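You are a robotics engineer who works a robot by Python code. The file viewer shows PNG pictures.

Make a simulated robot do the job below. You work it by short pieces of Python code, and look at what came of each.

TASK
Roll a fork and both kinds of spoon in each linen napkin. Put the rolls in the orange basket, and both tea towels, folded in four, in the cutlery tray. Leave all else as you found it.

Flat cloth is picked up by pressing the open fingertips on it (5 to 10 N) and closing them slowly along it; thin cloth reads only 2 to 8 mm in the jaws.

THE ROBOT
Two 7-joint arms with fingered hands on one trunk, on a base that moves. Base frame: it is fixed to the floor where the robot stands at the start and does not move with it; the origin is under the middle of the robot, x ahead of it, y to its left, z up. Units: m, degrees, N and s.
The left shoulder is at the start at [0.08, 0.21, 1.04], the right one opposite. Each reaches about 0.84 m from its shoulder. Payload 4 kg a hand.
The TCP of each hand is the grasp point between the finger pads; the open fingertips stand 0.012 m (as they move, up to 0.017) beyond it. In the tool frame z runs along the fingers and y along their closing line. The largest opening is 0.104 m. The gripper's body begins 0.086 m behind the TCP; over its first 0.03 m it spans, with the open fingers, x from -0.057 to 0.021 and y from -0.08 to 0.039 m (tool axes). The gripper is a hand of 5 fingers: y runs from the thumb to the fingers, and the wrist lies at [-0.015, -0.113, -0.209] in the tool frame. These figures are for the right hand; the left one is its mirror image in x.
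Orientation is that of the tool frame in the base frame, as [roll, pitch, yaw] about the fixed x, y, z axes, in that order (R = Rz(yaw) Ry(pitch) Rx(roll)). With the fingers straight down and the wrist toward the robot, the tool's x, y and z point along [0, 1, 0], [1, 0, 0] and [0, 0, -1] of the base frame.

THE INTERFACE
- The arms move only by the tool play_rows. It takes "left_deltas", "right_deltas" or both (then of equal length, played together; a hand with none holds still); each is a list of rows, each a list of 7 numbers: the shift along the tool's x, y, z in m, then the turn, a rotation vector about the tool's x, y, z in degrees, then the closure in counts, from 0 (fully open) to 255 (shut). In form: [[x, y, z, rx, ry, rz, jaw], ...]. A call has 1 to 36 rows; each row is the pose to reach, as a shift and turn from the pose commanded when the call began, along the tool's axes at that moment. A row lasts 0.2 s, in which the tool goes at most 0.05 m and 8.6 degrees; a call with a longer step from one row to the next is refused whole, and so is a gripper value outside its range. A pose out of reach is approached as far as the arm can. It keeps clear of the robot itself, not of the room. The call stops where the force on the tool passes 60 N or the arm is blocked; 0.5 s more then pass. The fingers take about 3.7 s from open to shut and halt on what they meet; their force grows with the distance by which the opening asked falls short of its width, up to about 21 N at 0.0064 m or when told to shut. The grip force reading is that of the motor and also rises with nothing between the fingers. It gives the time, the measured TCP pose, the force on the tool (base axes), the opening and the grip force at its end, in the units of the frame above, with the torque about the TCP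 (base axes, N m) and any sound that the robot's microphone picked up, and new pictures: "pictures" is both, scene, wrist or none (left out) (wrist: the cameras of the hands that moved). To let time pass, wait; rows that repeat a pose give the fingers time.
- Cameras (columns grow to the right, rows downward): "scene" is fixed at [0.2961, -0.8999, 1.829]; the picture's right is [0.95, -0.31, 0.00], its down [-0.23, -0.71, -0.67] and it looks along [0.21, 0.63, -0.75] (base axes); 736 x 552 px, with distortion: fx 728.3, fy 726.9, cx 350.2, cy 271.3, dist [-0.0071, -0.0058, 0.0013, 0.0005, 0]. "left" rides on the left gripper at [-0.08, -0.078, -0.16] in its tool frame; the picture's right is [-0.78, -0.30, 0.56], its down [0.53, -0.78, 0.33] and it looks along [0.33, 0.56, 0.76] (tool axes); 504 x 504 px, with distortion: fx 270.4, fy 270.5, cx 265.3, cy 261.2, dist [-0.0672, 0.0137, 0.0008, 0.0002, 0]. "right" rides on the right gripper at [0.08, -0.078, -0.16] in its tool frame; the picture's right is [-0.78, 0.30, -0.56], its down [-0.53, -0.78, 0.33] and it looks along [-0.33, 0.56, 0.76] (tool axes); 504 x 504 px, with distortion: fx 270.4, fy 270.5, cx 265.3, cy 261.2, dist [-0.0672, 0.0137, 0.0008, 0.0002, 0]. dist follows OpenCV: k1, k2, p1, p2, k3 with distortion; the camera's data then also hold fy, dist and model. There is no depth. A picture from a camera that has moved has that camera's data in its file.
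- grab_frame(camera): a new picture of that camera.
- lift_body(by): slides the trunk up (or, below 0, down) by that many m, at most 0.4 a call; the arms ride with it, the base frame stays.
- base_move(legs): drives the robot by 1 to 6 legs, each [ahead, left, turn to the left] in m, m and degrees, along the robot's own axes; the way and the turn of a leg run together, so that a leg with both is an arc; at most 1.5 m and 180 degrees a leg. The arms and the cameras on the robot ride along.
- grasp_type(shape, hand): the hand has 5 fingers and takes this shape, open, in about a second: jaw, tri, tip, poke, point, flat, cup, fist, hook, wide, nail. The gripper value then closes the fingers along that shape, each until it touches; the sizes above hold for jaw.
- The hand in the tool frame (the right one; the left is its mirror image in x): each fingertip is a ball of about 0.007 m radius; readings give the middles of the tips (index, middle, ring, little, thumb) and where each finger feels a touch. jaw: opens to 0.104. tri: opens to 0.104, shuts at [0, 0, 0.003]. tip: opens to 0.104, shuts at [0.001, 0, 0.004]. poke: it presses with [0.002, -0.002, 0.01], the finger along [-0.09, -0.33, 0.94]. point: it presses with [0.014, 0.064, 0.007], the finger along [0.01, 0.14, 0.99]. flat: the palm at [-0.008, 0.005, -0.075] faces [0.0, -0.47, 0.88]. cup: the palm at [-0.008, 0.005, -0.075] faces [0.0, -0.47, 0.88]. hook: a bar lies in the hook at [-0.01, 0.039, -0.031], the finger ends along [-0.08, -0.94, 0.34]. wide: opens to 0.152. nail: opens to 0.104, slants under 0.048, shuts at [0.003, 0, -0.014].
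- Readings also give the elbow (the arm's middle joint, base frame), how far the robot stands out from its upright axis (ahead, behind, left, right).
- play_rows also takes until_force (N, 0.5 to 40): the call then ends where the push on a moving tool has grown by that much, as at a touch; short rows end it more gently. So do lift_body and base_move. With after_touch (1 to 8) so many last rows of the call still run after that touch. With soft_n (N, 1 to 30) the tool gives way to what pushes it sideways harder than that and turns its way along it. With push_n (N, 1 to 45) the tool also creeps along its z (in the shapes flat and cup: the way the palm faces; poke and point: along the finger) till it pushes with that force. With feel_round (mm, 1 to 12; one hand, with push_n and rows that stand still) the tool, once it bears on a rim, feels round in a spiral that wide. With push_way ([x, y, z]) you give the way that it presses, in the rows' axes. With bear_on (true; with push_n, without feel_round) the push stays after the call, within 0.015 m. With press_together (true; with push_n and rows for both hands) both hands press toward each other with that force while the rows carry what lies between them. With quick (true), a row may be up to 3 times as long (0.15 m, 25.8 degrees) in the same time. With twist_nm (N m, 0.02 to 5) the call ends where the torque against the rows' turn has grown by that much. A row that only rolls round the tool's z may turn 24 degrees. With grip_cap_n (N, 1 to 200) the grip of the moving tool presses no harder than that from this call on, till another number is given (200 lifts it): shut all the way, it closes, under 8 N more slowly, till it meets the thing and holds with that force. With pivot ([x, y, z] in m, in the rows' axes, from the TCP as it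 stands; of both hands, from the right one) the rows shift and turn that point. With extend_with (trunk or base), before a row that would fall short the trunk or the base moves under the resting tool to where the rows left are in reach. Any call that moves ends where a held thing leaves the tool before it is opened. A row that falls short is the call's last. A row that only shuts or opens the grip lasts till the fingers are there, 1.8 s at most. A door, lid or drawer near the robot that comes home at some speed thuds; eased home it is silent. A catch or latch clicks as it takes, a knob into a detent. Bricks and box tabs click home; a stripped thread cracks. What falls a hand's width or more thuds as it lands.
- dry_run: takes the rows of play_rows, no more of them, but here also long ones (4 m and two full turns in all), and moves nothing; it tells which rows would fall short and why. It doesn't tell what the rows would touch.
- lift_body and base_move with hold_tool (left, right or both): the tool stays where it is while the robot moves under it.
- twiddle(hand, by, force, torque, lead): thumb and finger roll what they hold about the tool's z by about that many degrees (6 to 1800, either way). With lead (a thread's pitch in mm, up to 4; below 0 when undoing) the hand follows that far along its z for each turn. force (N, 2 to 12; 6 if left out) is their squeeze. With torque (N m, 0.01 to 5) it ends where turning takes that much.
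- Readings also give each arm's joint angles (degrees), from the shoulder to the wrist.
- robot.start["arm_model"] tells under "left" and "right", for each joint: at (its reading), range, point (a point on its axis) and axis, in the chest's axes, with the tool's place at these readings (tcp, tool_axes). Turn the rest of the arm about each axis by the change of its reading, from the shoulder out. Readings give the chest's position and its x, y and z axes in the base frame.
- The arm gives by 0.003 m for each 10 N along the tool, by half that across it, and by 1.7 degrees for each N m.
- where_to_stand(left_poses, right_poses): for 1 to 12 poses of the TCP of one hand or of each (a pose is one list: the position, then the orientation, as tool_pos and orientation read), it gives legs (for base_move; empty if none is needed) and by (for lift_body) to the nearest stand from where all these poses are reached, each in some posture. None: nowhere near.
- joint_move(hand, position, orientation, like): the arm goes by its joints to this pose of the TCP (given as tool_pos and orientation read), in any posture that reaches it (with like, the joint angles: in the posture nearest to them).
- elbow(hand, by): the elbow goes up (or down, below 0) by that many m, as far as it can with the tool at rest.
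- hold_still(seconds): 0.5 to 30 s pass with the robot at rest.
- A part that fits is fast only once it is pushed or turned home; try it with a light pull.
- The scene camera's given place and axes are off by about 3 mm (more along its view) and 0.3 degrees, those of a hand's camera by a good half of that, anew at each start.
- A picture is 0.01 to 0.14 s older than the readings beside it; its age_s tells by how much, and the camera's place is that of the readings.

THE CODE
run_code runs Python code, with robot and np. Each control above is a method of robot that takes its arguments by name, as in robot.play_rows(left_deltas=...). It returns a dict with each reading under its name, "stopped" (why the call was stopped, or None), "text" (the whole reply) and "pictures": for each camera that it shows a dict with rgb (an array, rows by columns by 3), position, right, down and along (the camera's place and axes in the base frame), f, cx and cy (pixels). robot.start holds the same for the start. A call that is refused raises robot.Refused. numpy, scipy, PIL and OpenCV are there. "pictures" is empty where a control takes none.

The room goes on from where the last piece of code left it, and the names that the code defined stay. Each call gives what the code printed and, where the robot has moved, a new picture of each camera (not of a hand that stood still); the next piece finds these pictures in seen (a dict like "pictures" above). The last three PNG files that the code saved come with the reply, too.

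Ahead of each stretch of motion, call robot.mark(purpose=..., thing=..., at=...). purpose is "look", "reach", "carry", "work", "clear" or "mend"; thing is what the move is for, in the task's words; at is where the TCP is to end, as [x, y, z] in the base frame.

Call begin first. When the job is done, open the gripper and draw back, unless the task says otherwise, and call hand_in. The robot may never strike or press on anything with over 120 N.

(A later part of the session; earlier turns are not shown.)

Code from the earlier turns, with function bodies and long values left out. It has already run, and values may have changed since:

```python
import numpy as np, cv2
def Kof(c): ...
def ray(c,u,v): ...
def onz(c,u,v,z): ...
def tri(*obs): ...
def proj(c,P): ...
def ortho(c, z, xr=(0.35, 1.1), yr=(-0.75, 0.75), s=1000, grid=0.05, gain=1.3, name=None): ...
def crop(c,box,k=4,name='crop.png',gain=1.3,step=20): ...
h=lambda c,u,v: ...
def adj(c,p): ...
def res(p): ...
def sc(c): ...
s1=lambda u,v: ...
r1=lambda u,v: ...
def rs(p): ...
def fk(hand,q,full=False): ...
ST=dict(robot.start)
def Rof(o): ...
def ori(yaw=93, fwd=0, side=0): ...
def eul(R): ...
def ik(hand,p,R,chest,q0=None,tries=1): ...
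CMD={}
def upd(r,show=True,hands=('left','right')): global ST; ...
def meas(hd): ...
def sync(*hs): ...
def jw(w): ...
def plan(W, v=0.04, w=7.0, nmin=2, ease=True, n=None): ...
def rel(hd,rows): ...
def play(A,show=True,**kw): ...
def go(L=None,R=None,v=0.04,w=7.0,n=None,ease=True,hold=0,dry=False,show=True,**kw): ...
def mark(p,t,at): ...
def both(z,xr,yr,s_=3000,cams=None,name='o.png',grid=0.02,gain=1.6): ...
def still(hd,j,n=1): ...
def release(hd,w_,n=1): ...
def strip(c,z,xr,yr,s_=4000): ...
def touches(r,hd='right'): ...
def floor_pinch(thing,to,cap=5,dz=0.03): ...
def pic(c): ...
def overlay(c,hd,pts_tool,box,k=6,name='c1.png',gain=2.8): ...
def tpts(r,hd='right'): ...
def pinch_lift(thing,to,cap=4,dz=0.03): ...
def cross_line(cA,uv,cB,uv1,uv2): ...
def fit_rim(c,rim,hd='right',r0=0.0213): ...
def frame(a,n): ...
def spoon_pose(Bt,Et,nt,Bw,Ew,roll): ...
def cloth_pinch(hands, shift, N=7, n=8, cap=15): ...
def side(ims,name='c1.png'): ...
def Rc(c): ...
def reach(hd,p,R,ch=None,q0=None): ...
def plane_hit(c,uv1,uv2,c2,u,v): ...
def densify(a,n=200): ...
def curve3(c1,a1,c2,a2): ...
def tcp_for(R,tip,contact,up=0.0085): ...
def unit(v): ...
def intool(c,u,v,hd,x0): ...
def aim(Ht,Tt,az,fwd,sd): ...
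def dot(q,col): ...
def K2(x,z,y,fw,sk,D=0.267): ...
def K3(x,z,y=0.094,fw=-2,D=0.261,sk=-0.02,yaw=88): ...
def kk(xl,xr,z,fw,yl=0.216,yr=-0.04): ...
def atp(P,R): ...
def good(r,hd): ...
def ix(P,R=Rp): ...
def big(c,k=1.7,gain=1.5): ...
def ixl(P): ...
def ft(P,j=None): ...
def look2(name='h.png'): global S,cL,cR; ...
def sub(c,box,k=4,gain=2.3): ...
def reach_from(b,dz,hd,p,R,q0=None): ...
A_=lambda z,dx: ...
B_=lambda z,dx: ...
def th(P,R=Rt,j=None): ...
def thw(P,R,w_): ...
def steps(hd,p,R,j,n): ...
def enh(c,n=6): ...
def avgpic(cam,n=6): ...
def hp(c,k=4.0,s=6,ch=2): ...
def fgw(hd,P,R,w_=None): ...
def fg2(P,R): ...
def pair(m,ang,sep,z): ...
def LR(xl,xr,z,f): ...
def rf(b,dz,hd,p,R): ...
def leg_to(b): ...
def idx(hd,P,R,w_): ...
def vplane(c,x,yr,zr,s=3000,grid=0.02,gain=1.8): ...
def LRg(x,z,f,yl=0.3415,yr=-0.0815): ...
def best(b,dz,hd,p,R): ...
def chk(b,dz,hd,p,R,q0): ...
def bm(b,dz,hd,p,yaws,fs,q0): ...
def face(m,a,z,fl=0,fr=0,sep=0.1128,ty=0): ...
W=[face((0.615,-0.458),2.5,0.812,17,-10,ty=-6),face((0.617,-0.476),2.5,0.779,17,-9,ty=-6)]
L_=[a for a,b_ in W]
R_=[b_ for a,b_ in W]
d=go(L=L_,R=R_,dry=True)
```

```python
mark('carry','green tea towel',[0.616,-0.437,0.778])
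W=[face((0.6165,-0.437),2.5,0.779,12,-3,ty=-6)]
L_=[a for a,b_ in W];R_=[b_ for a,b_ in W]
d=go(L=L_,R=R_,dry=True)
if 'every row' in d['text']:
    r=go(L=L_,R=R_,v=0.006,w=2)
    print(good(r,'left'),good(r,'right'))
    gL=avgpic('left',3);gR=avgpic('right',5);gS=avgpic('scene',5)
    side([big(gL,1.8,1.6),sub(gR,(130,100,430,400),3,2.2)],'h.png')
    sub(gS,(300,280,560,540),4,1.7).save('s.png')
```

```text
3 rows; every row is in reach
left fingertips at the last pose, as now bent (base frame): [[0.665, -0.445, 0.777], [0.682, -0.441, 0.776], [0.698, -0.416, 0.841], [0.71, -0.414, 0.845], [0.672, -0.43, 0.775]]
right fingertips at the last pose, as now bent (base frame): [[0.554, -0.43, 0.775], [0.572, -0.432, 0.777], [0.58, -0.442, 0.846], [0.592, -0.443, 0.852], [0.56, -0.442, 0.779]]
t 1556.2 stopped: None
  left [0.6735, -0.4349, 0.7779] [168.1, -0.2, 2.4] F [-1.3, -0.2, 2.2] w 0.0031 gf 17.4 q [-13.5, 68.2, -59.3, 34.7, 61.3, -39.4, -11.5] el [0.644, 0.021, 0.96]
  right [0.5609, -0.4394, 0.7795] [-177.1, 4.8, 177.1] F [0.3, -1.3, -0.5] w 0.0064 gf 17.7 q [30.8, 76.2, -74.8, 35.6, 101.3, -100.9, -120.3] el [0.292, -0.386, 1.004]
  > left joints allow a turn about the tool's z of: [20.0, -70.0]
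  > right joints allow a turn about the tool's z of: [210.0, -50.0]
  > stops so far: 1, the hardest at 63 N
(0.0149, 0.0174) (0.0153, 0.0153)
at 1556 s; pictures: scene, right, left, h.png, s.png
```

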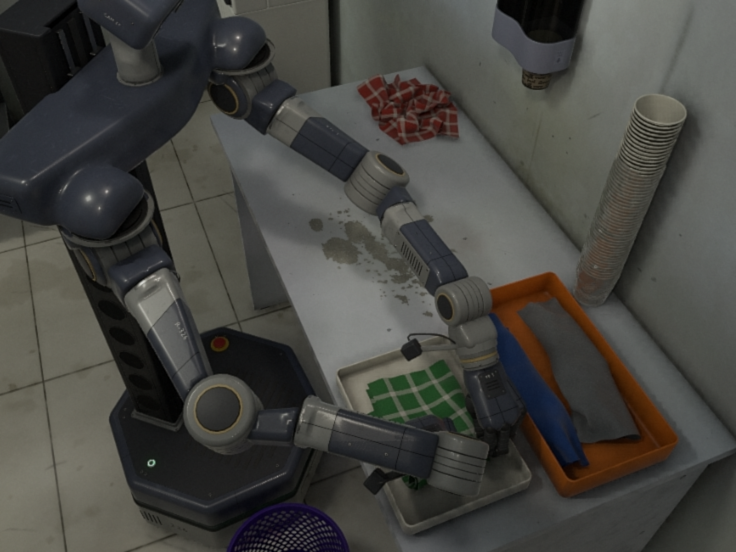

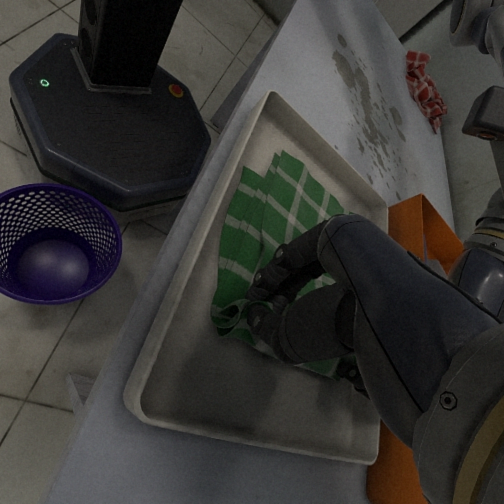

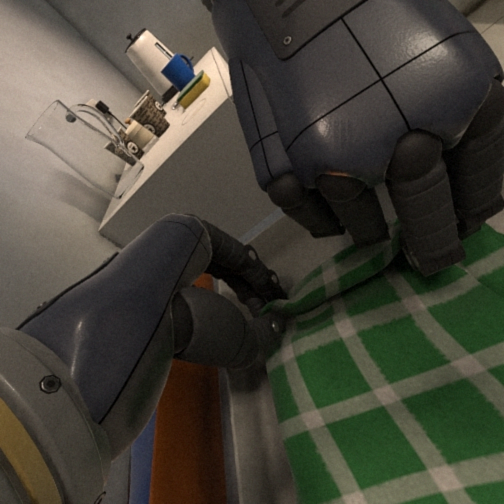

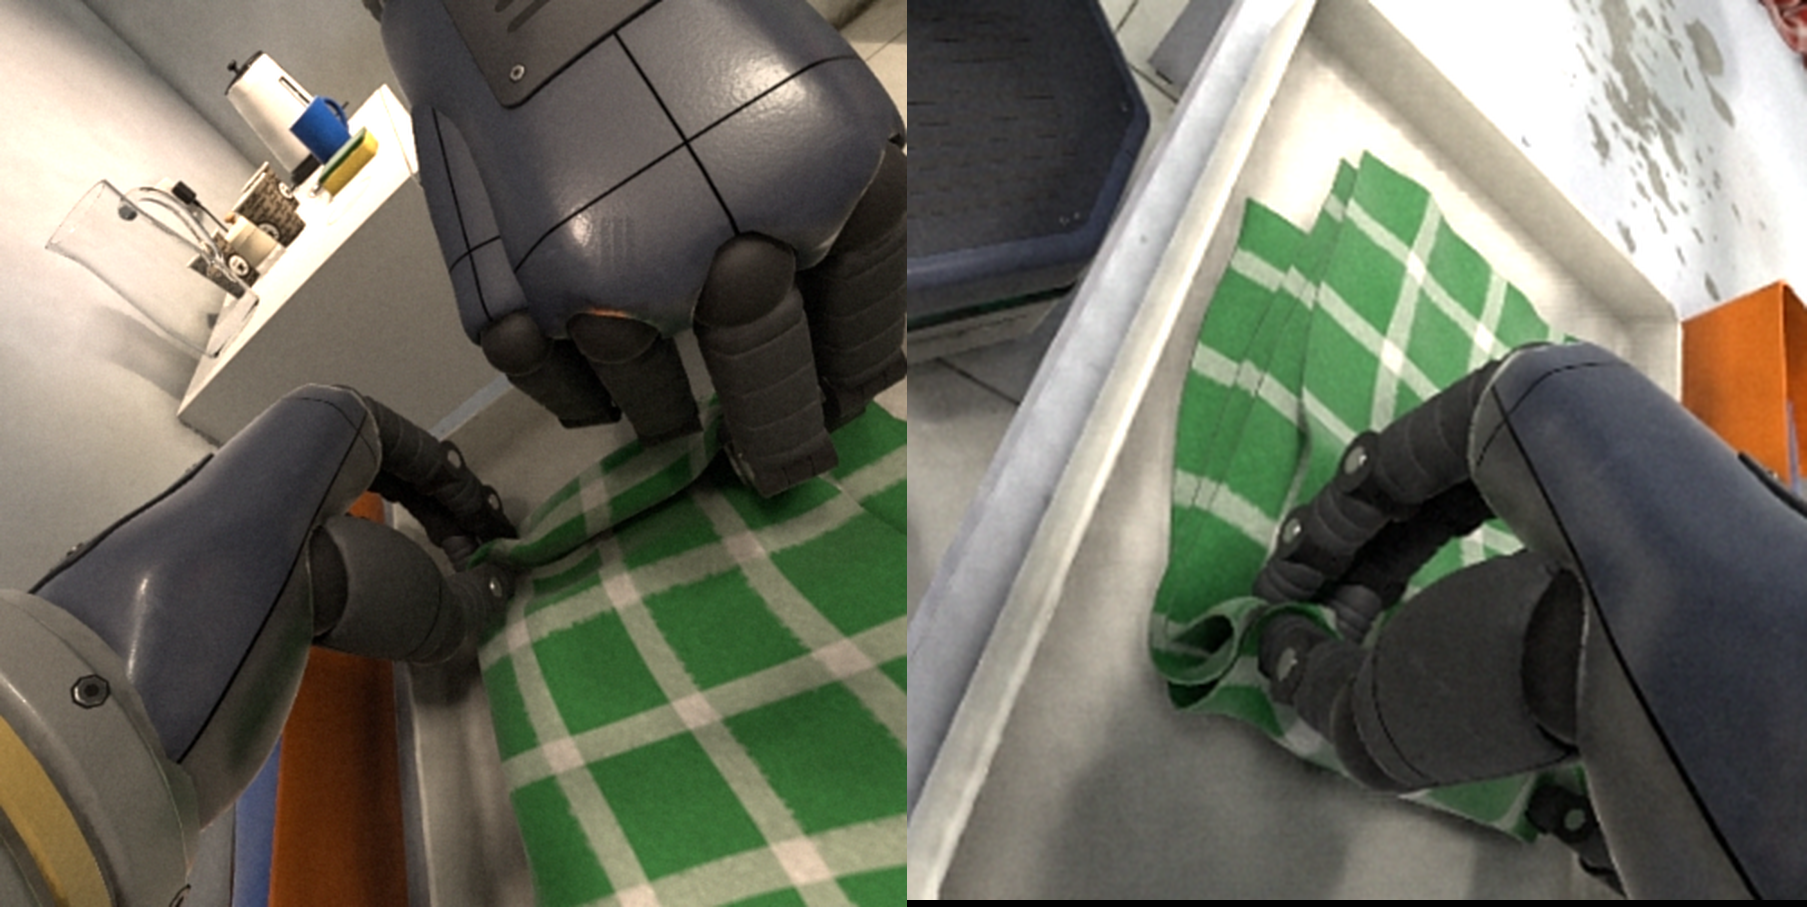

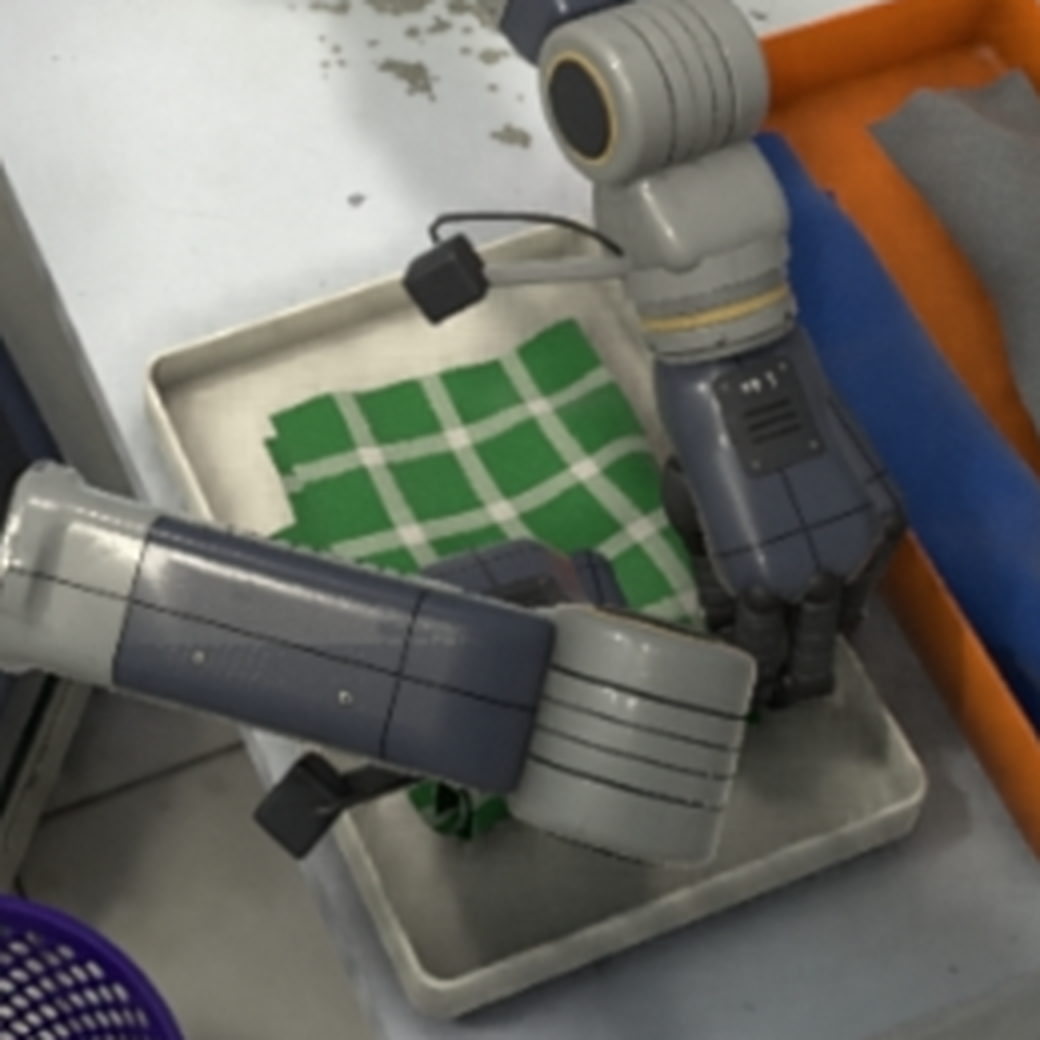

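```python
mark('clear','green tea towel',[0.616,-0.45,0.86])
A={hd:steps(hd,CMD[hd][0]+[0,-0.011,0.005],CMD[hd][1],jw(0.03),5) for hd in('left','right')}
r=play(A,show=False)
W=[face((0.617,-0.464),2.5,0.792,16,-6,ty=-6),face((0.615,-0.452),2.5,0.83,16,-6,ty=-6),face((0.61,-0.40),2.5,0.89,14,-6,ty=-6,sep=0.12)]
L_=[a for a,b_ in W];R_=[b_ for a,b_ in W]
d=go(L=L_,R=R_,dry=True)
if 'every row' in d['text']:
    r=go(L=L_,R=R_,v=0.015,w=4)
    gL=avgpic('left',3);gR=avgpic('right',5);gS=avgpic('scene',5)
    side([big(gL,1.8,1.6),sub(gR,(100,150,400,450),3,2.2)],'h.png')
    sub(gS,(300,280,560,540),4,1.7).save('s.png')
```

```text
6 rows; every row is in reach
left fingertips at the last pose, as now bent (base frame): [[0.662, -0.421, 0.89], [0.68, -0.42, 0.89], [0.694, -0.377, 0.941], [0.706, -0.373, 0.947], [0.669, -0.376, 0.88]]
right fingertips at the last pose, as now bent (base frame): [[0.545, -0.381, 0.883], [0.561, -0.382, 0.884], [0.571, -0.405, 0.947], [0.581, -0.406, 0.955], [0.55, -0.426, 0.889]]
t 1560.6 stopped: None
  left [0.6701, -0.3977, 0.8895] [165.7, 0.0, 2.6] F [-0.9, 0.3, 0.6] w 0.0304 gf 0.0 q [-2.4, 72.7, -59.7, 57.8, 56.9, -53.1, 1.6] el [0.686, 0.056, 0.981]
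  right [0.551, -0.4032, 0.89] [-174.2, 5.0, 177.3] F [0.6, 0.5, -0.7] w 0.0315 gf 0.2 q [37.4, 84.4, -71.3, 56.0, 106.8, -105.8, -102.3] el [0.262, -0.402, 1.044]
  > left joints allow a turn about the tool's z of: [50.0, -100.0]
  > right joints allow a turn about the tool's z of: [260.0, -70.0]
  > stops so far: 1, the hardest at 63 N
at 1561 s; pictures: scene, right, left, h.png, s.png
```

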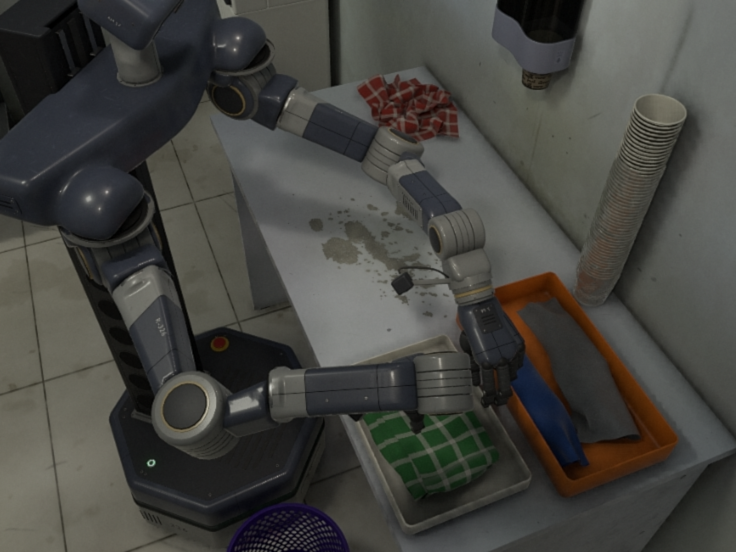

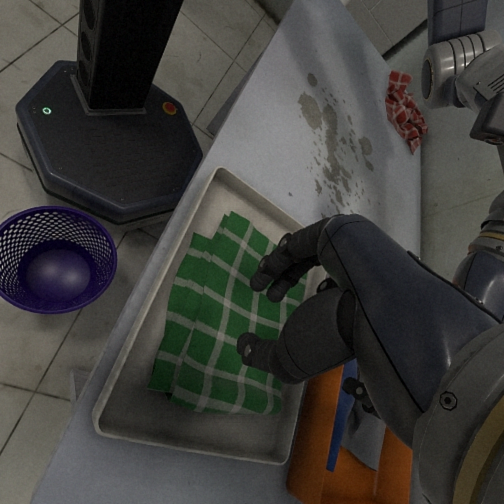

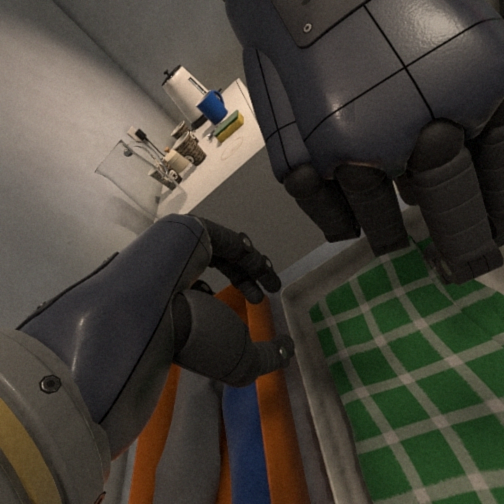

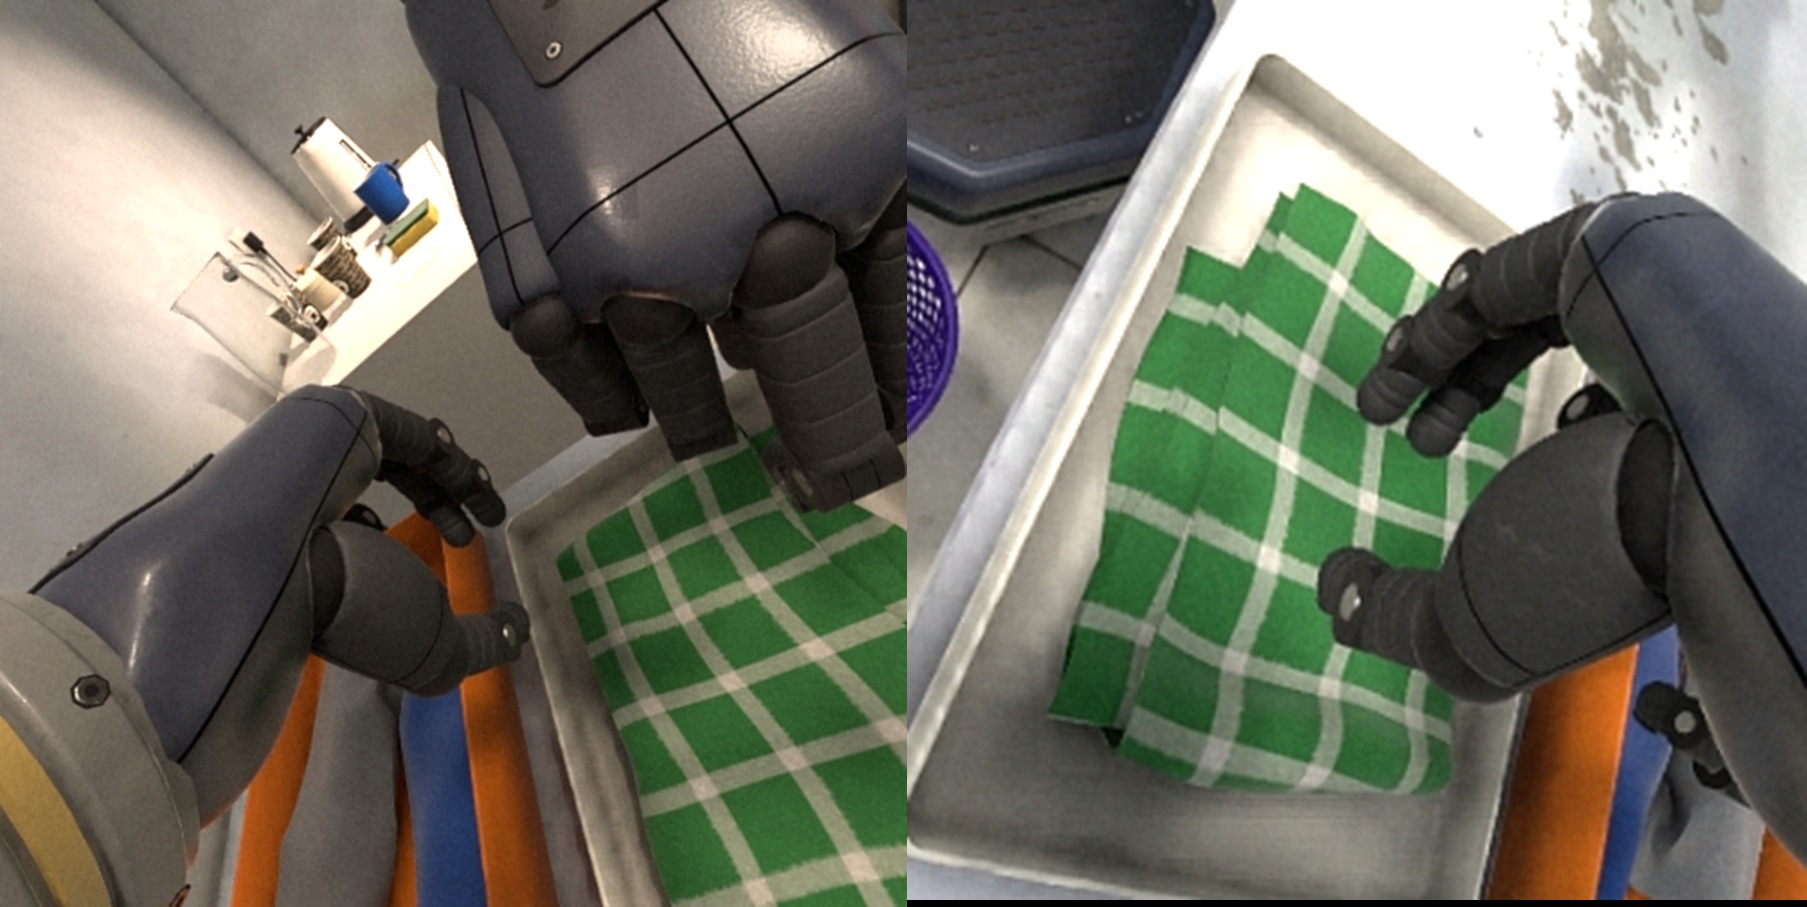

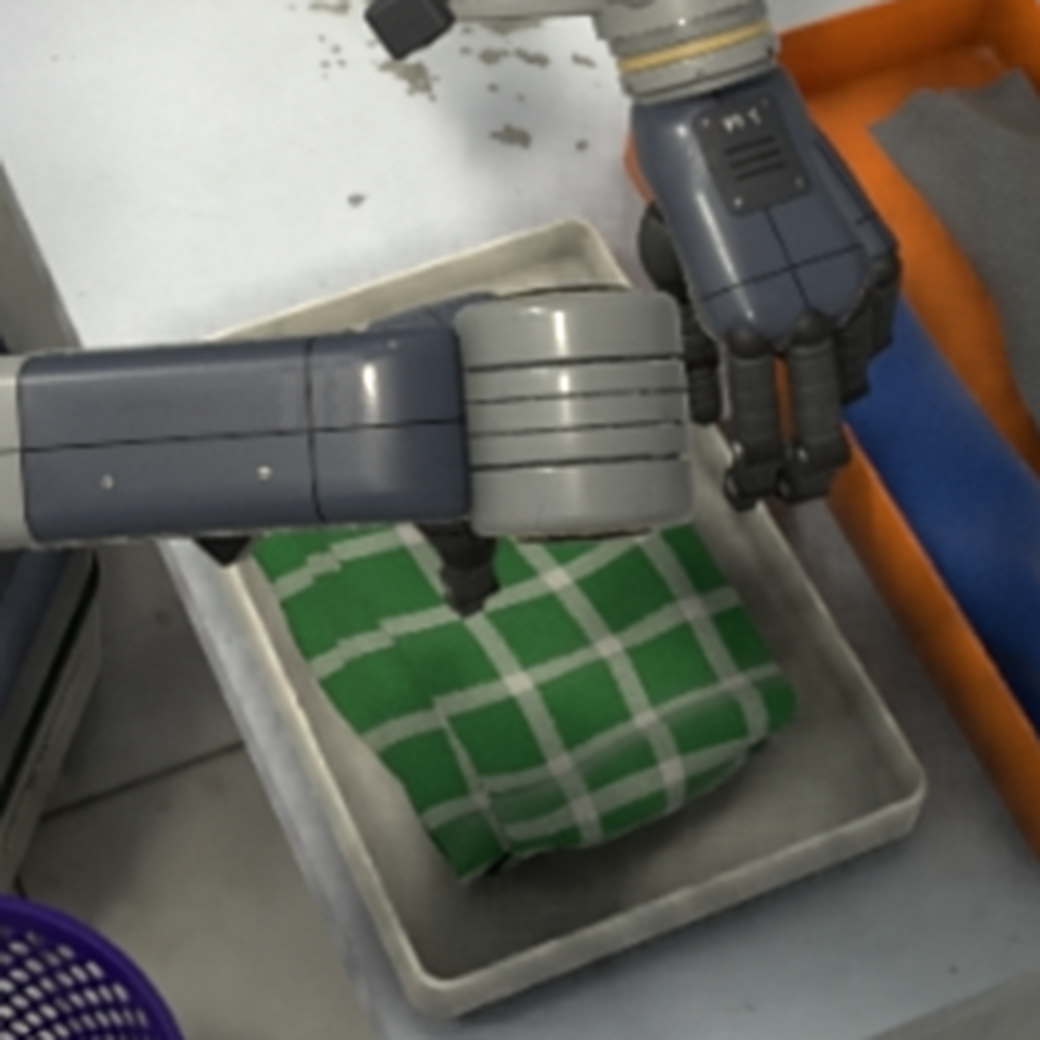

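```python
print([onz(gS,*uv,0.0).round(2).tolist() for uv in [(236,104),(330,88)]],[onz(gS,*uv,0.75).round(2).tolist() for uv in [(211,116),(423,67)]])
side([sub(gS,(150,0,450,130),4,1.6),sub(gR,(330,0,504,170),3,1.8)],'h.png')
```

```text
[[0.63, 1.69, 0.0], [1.04, 1.68, 0.0]] [[0.42, 0.6, 0.75], [1.0, 0.64, 0.75]]
at 1561 s; pictures: h.png
```

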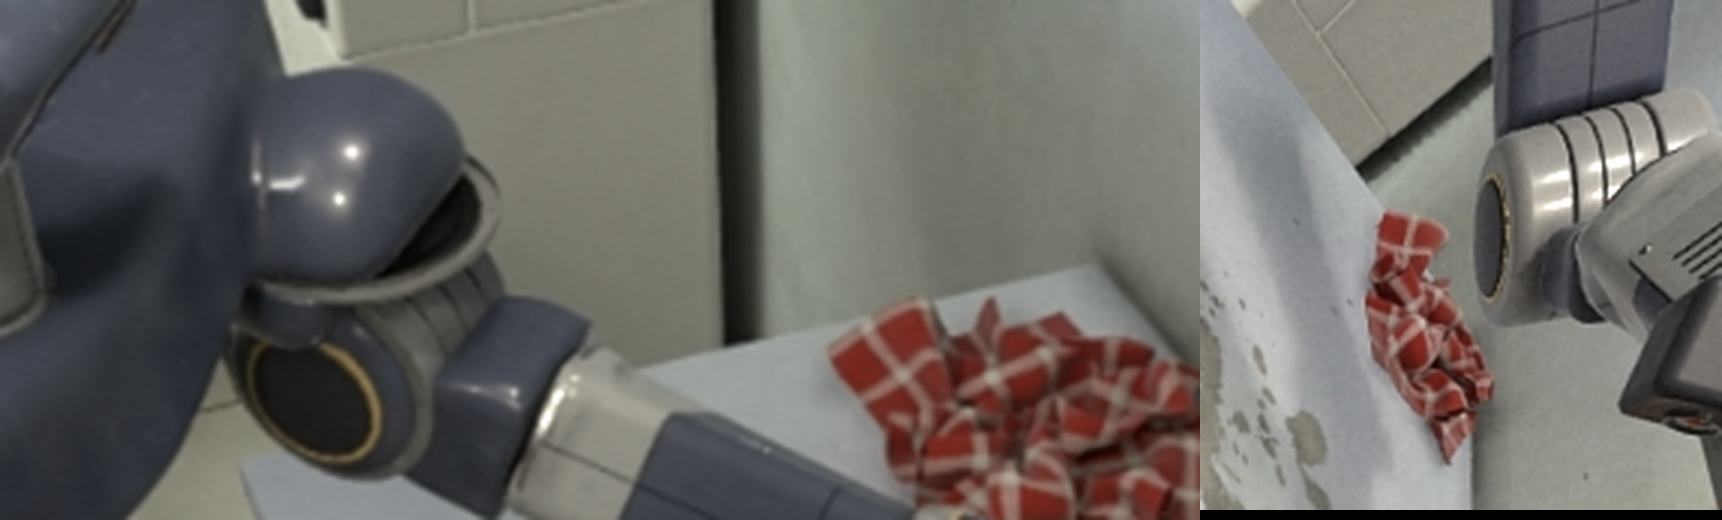

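```python
mark('reach','red tea towel',[0.79,0.46,0.86])
r=robot.lift_body(by=0.058);upd(r,False)
lg=leg_to((0.16,0.40,0));print(lg)
r=robot.base_move(legs=[lg]);upd(r,True);sync()
print(ST['robot x, y, heading'],ST['chest position'])
L_=[([0.77,0.42,0.93],ori(62,10),jw(0.045)),([0.77,0.575,0.87],ori(90,5),jw(0.045))]
R_=[([0.70,0.21,0.93],ori(155,0),jw(0.045)),([0.785,0.335,0.86],ori(92,5),jw(0.045))]
d=go(L=L_,R=R_,dry=True,w=8)
```

```text
[-0.19307689045292856, 0.2446193867481231, 37.5]
t 1564.7 stopped: None
  left [0.7911, 0.2413, 0.9468] [166.0, 0.0, 40.3] F [-0.3, 0.5, 0.3] w 0.0304 gf 0.0 q [-2.2, 73.2, -60.5, 57.6, 57.6, -52.9, 1.8] el [0.527, 0.61, 1.042]
  right [0.6995, 0.1642, 0.9478] [-174.2, 5.0, -144.9] F [-1.9, 0.9, 0.4] w 0.0315 gf 0.1 q [37.6, 84.3, -71.1, 56.3, 106.7, -105.8, -102.1] el [0.47, -0.013, 1.102]
  > stops so far: 1, the hardest at 63 N
[0.1587, 0.3931, 0.5] [0.1674, 0.3909, 1.1377]
18 rows; every row is in reach
left fingertips at the last pose, as now bent (base frame): [[0.792, 0.566, 0.867], [0.792, 0.584, 0.867], [0.758, 0.6, 0.924], [0.757, 0.612, 0.93], [0.747, 0.575, 0.864]]
right fingertips at the last pose, as now bent (base frame): [[0.807, 0.344, 0.858], [0.808, 0.327, 0.858], [0.774, 0.31, 0.914], [0.772, 0.298, 0.921], [0.762, 0.334, 0.855]]
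at 1565 s; pictures: scene, right, left
```

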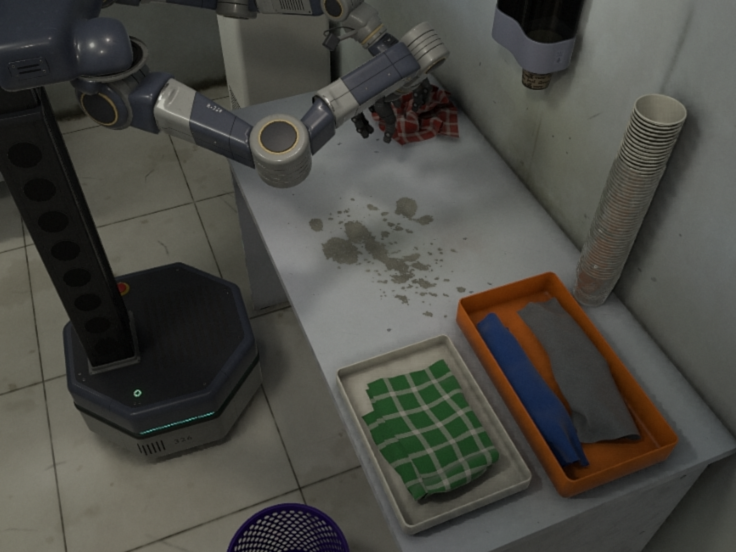

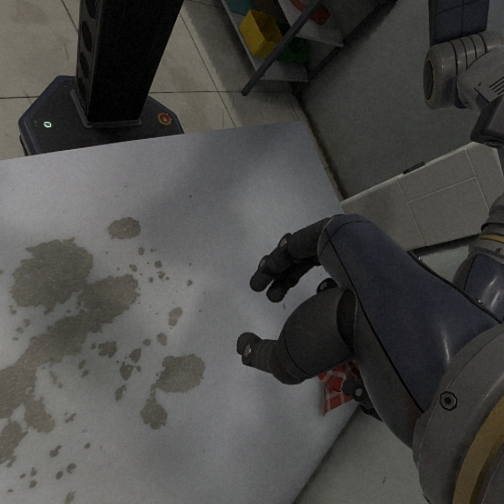

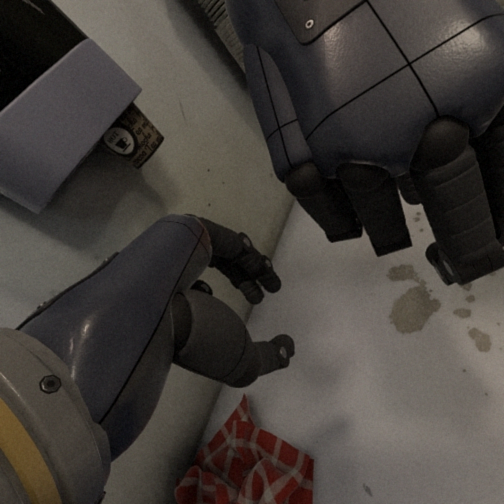

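```python
r=go(L=L_,R=R_,w=8)
gL=avgpic('left',10);gR=avgpic('right',10);gS=avgpic('scene',10)
side([big(gL,1.8,1.6),big(gR,1.8,1.6)],'h.png')
```

```text
t 1569.4 stopped: None
  left [0.7702, 0.5754, 0.8692] [174.8, 0.2, 90.2] F [-1.1, -0.5, 0.3] w 0.0431 gf 0.1 q [38.9, 55.7, -66.8, 89.3, 28.5, -73.9, 36.3] el [0.419, 0.771, 0.962]
  right [0.7854, 0.3352, 0.8596] [175.2, 0.2, 92.0] F [-1.3, -0.1, -0.5] w 0.044 gf 0.1 q [22.4, 71.7, -84.0, 79.5, 35.3, -68.8, 60.1] el [0.5, 0.057, 1.042]
  > left joints allow a turn about the tool's z of: [130.0, -80.0]
  > right joints allow a turn about the tool's z of: [100.0, -120.0]
  > stops so far: 1, the hardest at 63 N
at 1569 s; pictures: scene, right, left, h.png
```

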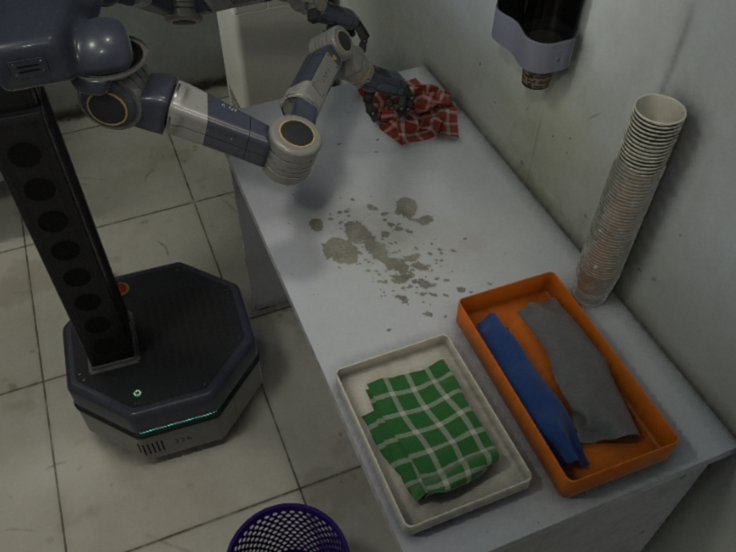

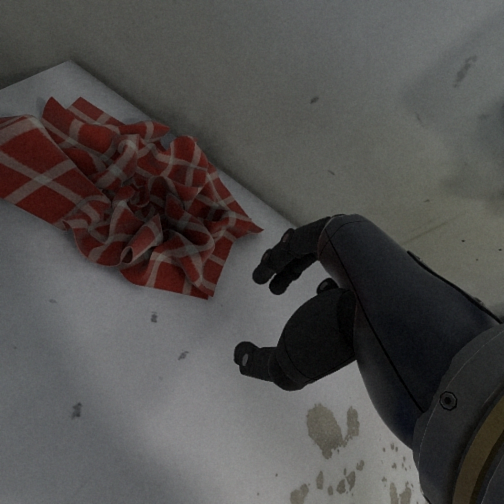

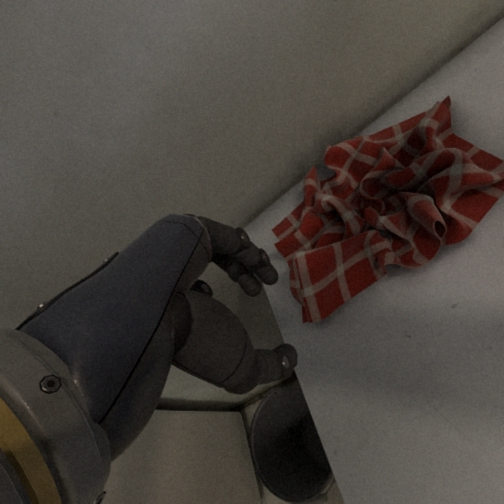

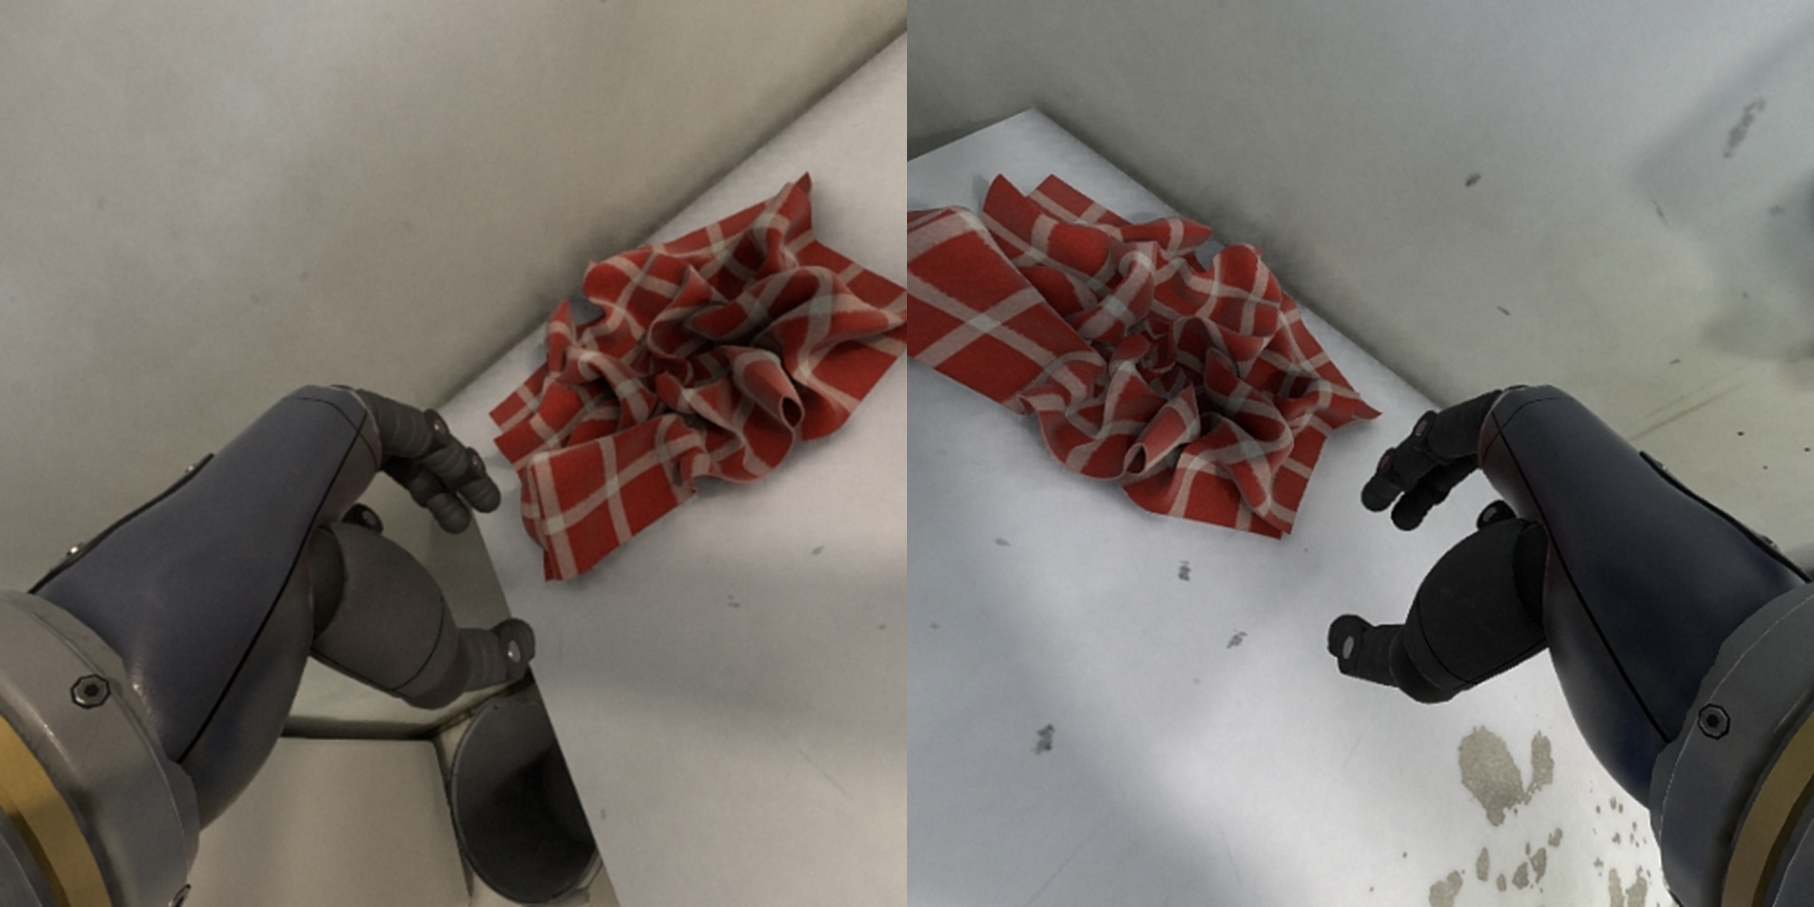

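```python
side([sub(gL,(265,215,385,335),8,2.4),sub(gR,(130,200,270,315),7,2.6)],'h.png')
both(0.754,(0.76,0.98),(0.30,0.64),s_=4000,cams=[gL,gR],name='o.png',gain=2.3)
```

```text
at 1569 s; pictures: h.png, o.png
```

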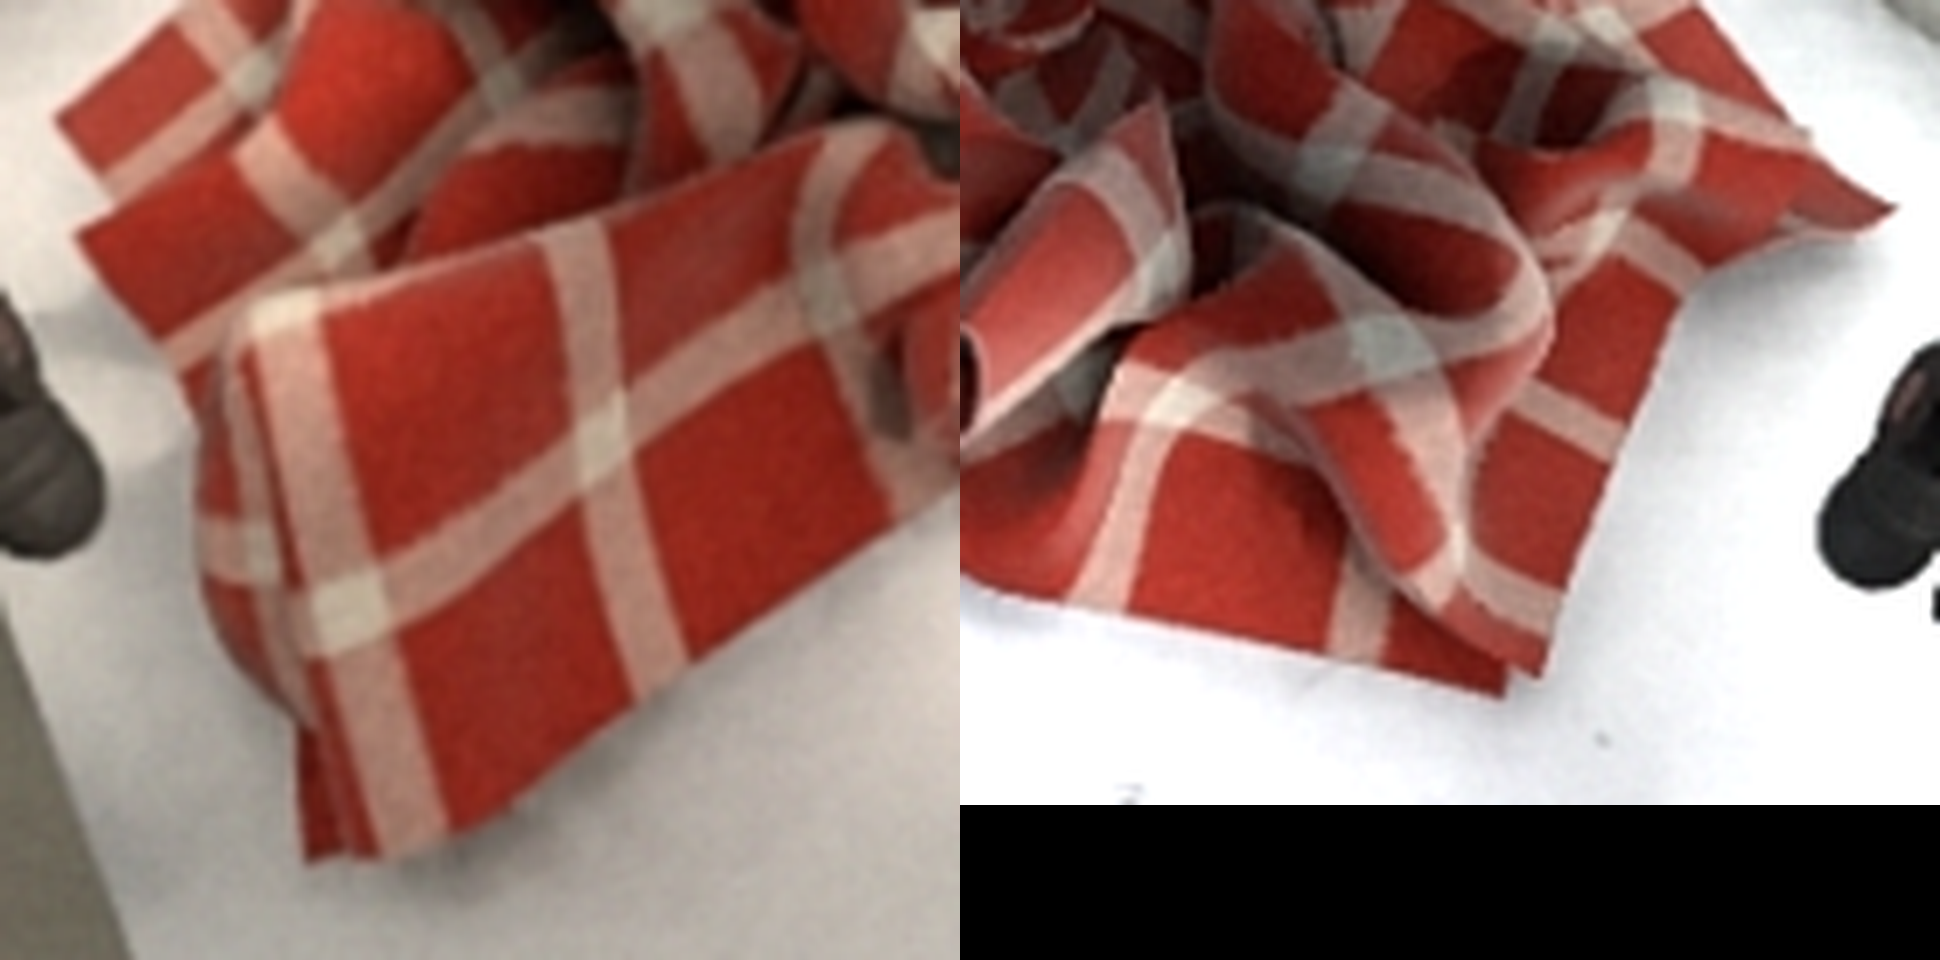

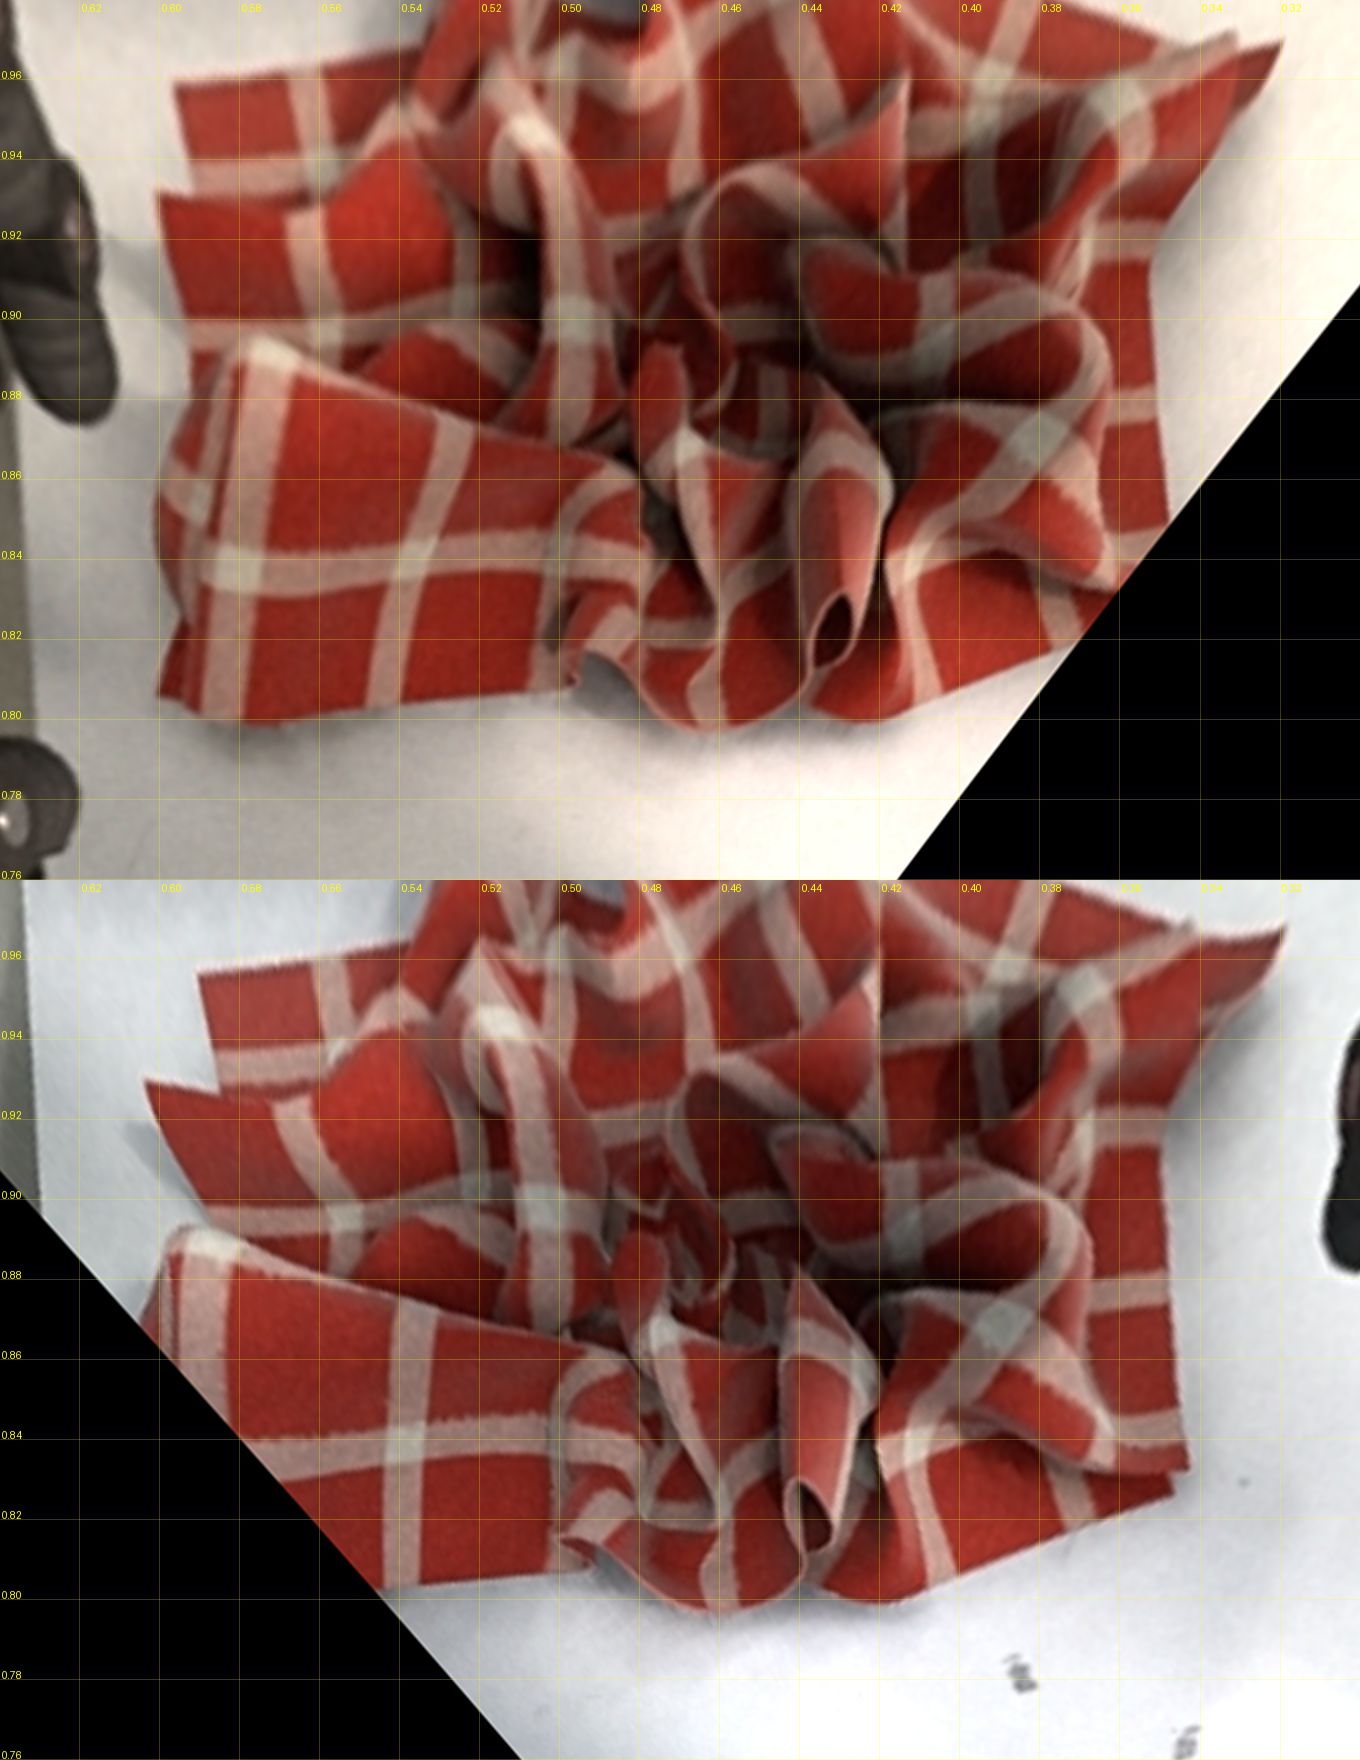

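```python
mark('reach','red tea towel',[0.795,0.365,0.763])
Rr=ori(106,-3)
a=idx('right',[0.817,0.381,0.795],Rr,0.043);b_=idx('right',[0.8195,0.381,0.7645],Rr,0.043)
d=go(R=[a,b_],dry=True)
if 'every row' in d['text']:
    r=go(R=[a,b_],v=0.02)
    cR=avgpic('right',4);sub(cR,(150,180,350,380),5,2.4).save('h.png')
```

```text
6 rows; every row is in reach
right fingertips at the last pose, as now bent (base frame): [[0.82, 0.38, 0.764], [0.825, 0.365, 0.764], [0.798, 0.339, 0.825], [0.8, 0.327, 0.832], [0.766, 0.356, 0.768]]
t 1571.2 stopped: None
  right [0.7945, 0.3646, 0.7698] [-177.1, 0.3, 105.9] F [-1.7, 1.1, -0.4] w 0.0436 gf 0.0 q [15.1, 66.6, -85.3, 60.9, 46.2, -54.3, 38.7] el [0.505, 0.093, 1.017]
  > right joints allow a turn about the tool's z of: [80.0, -70.0]
  > stops so far: 1, the hardest at 63 N
at 1571 s; pictures: scene, right, h.png
```

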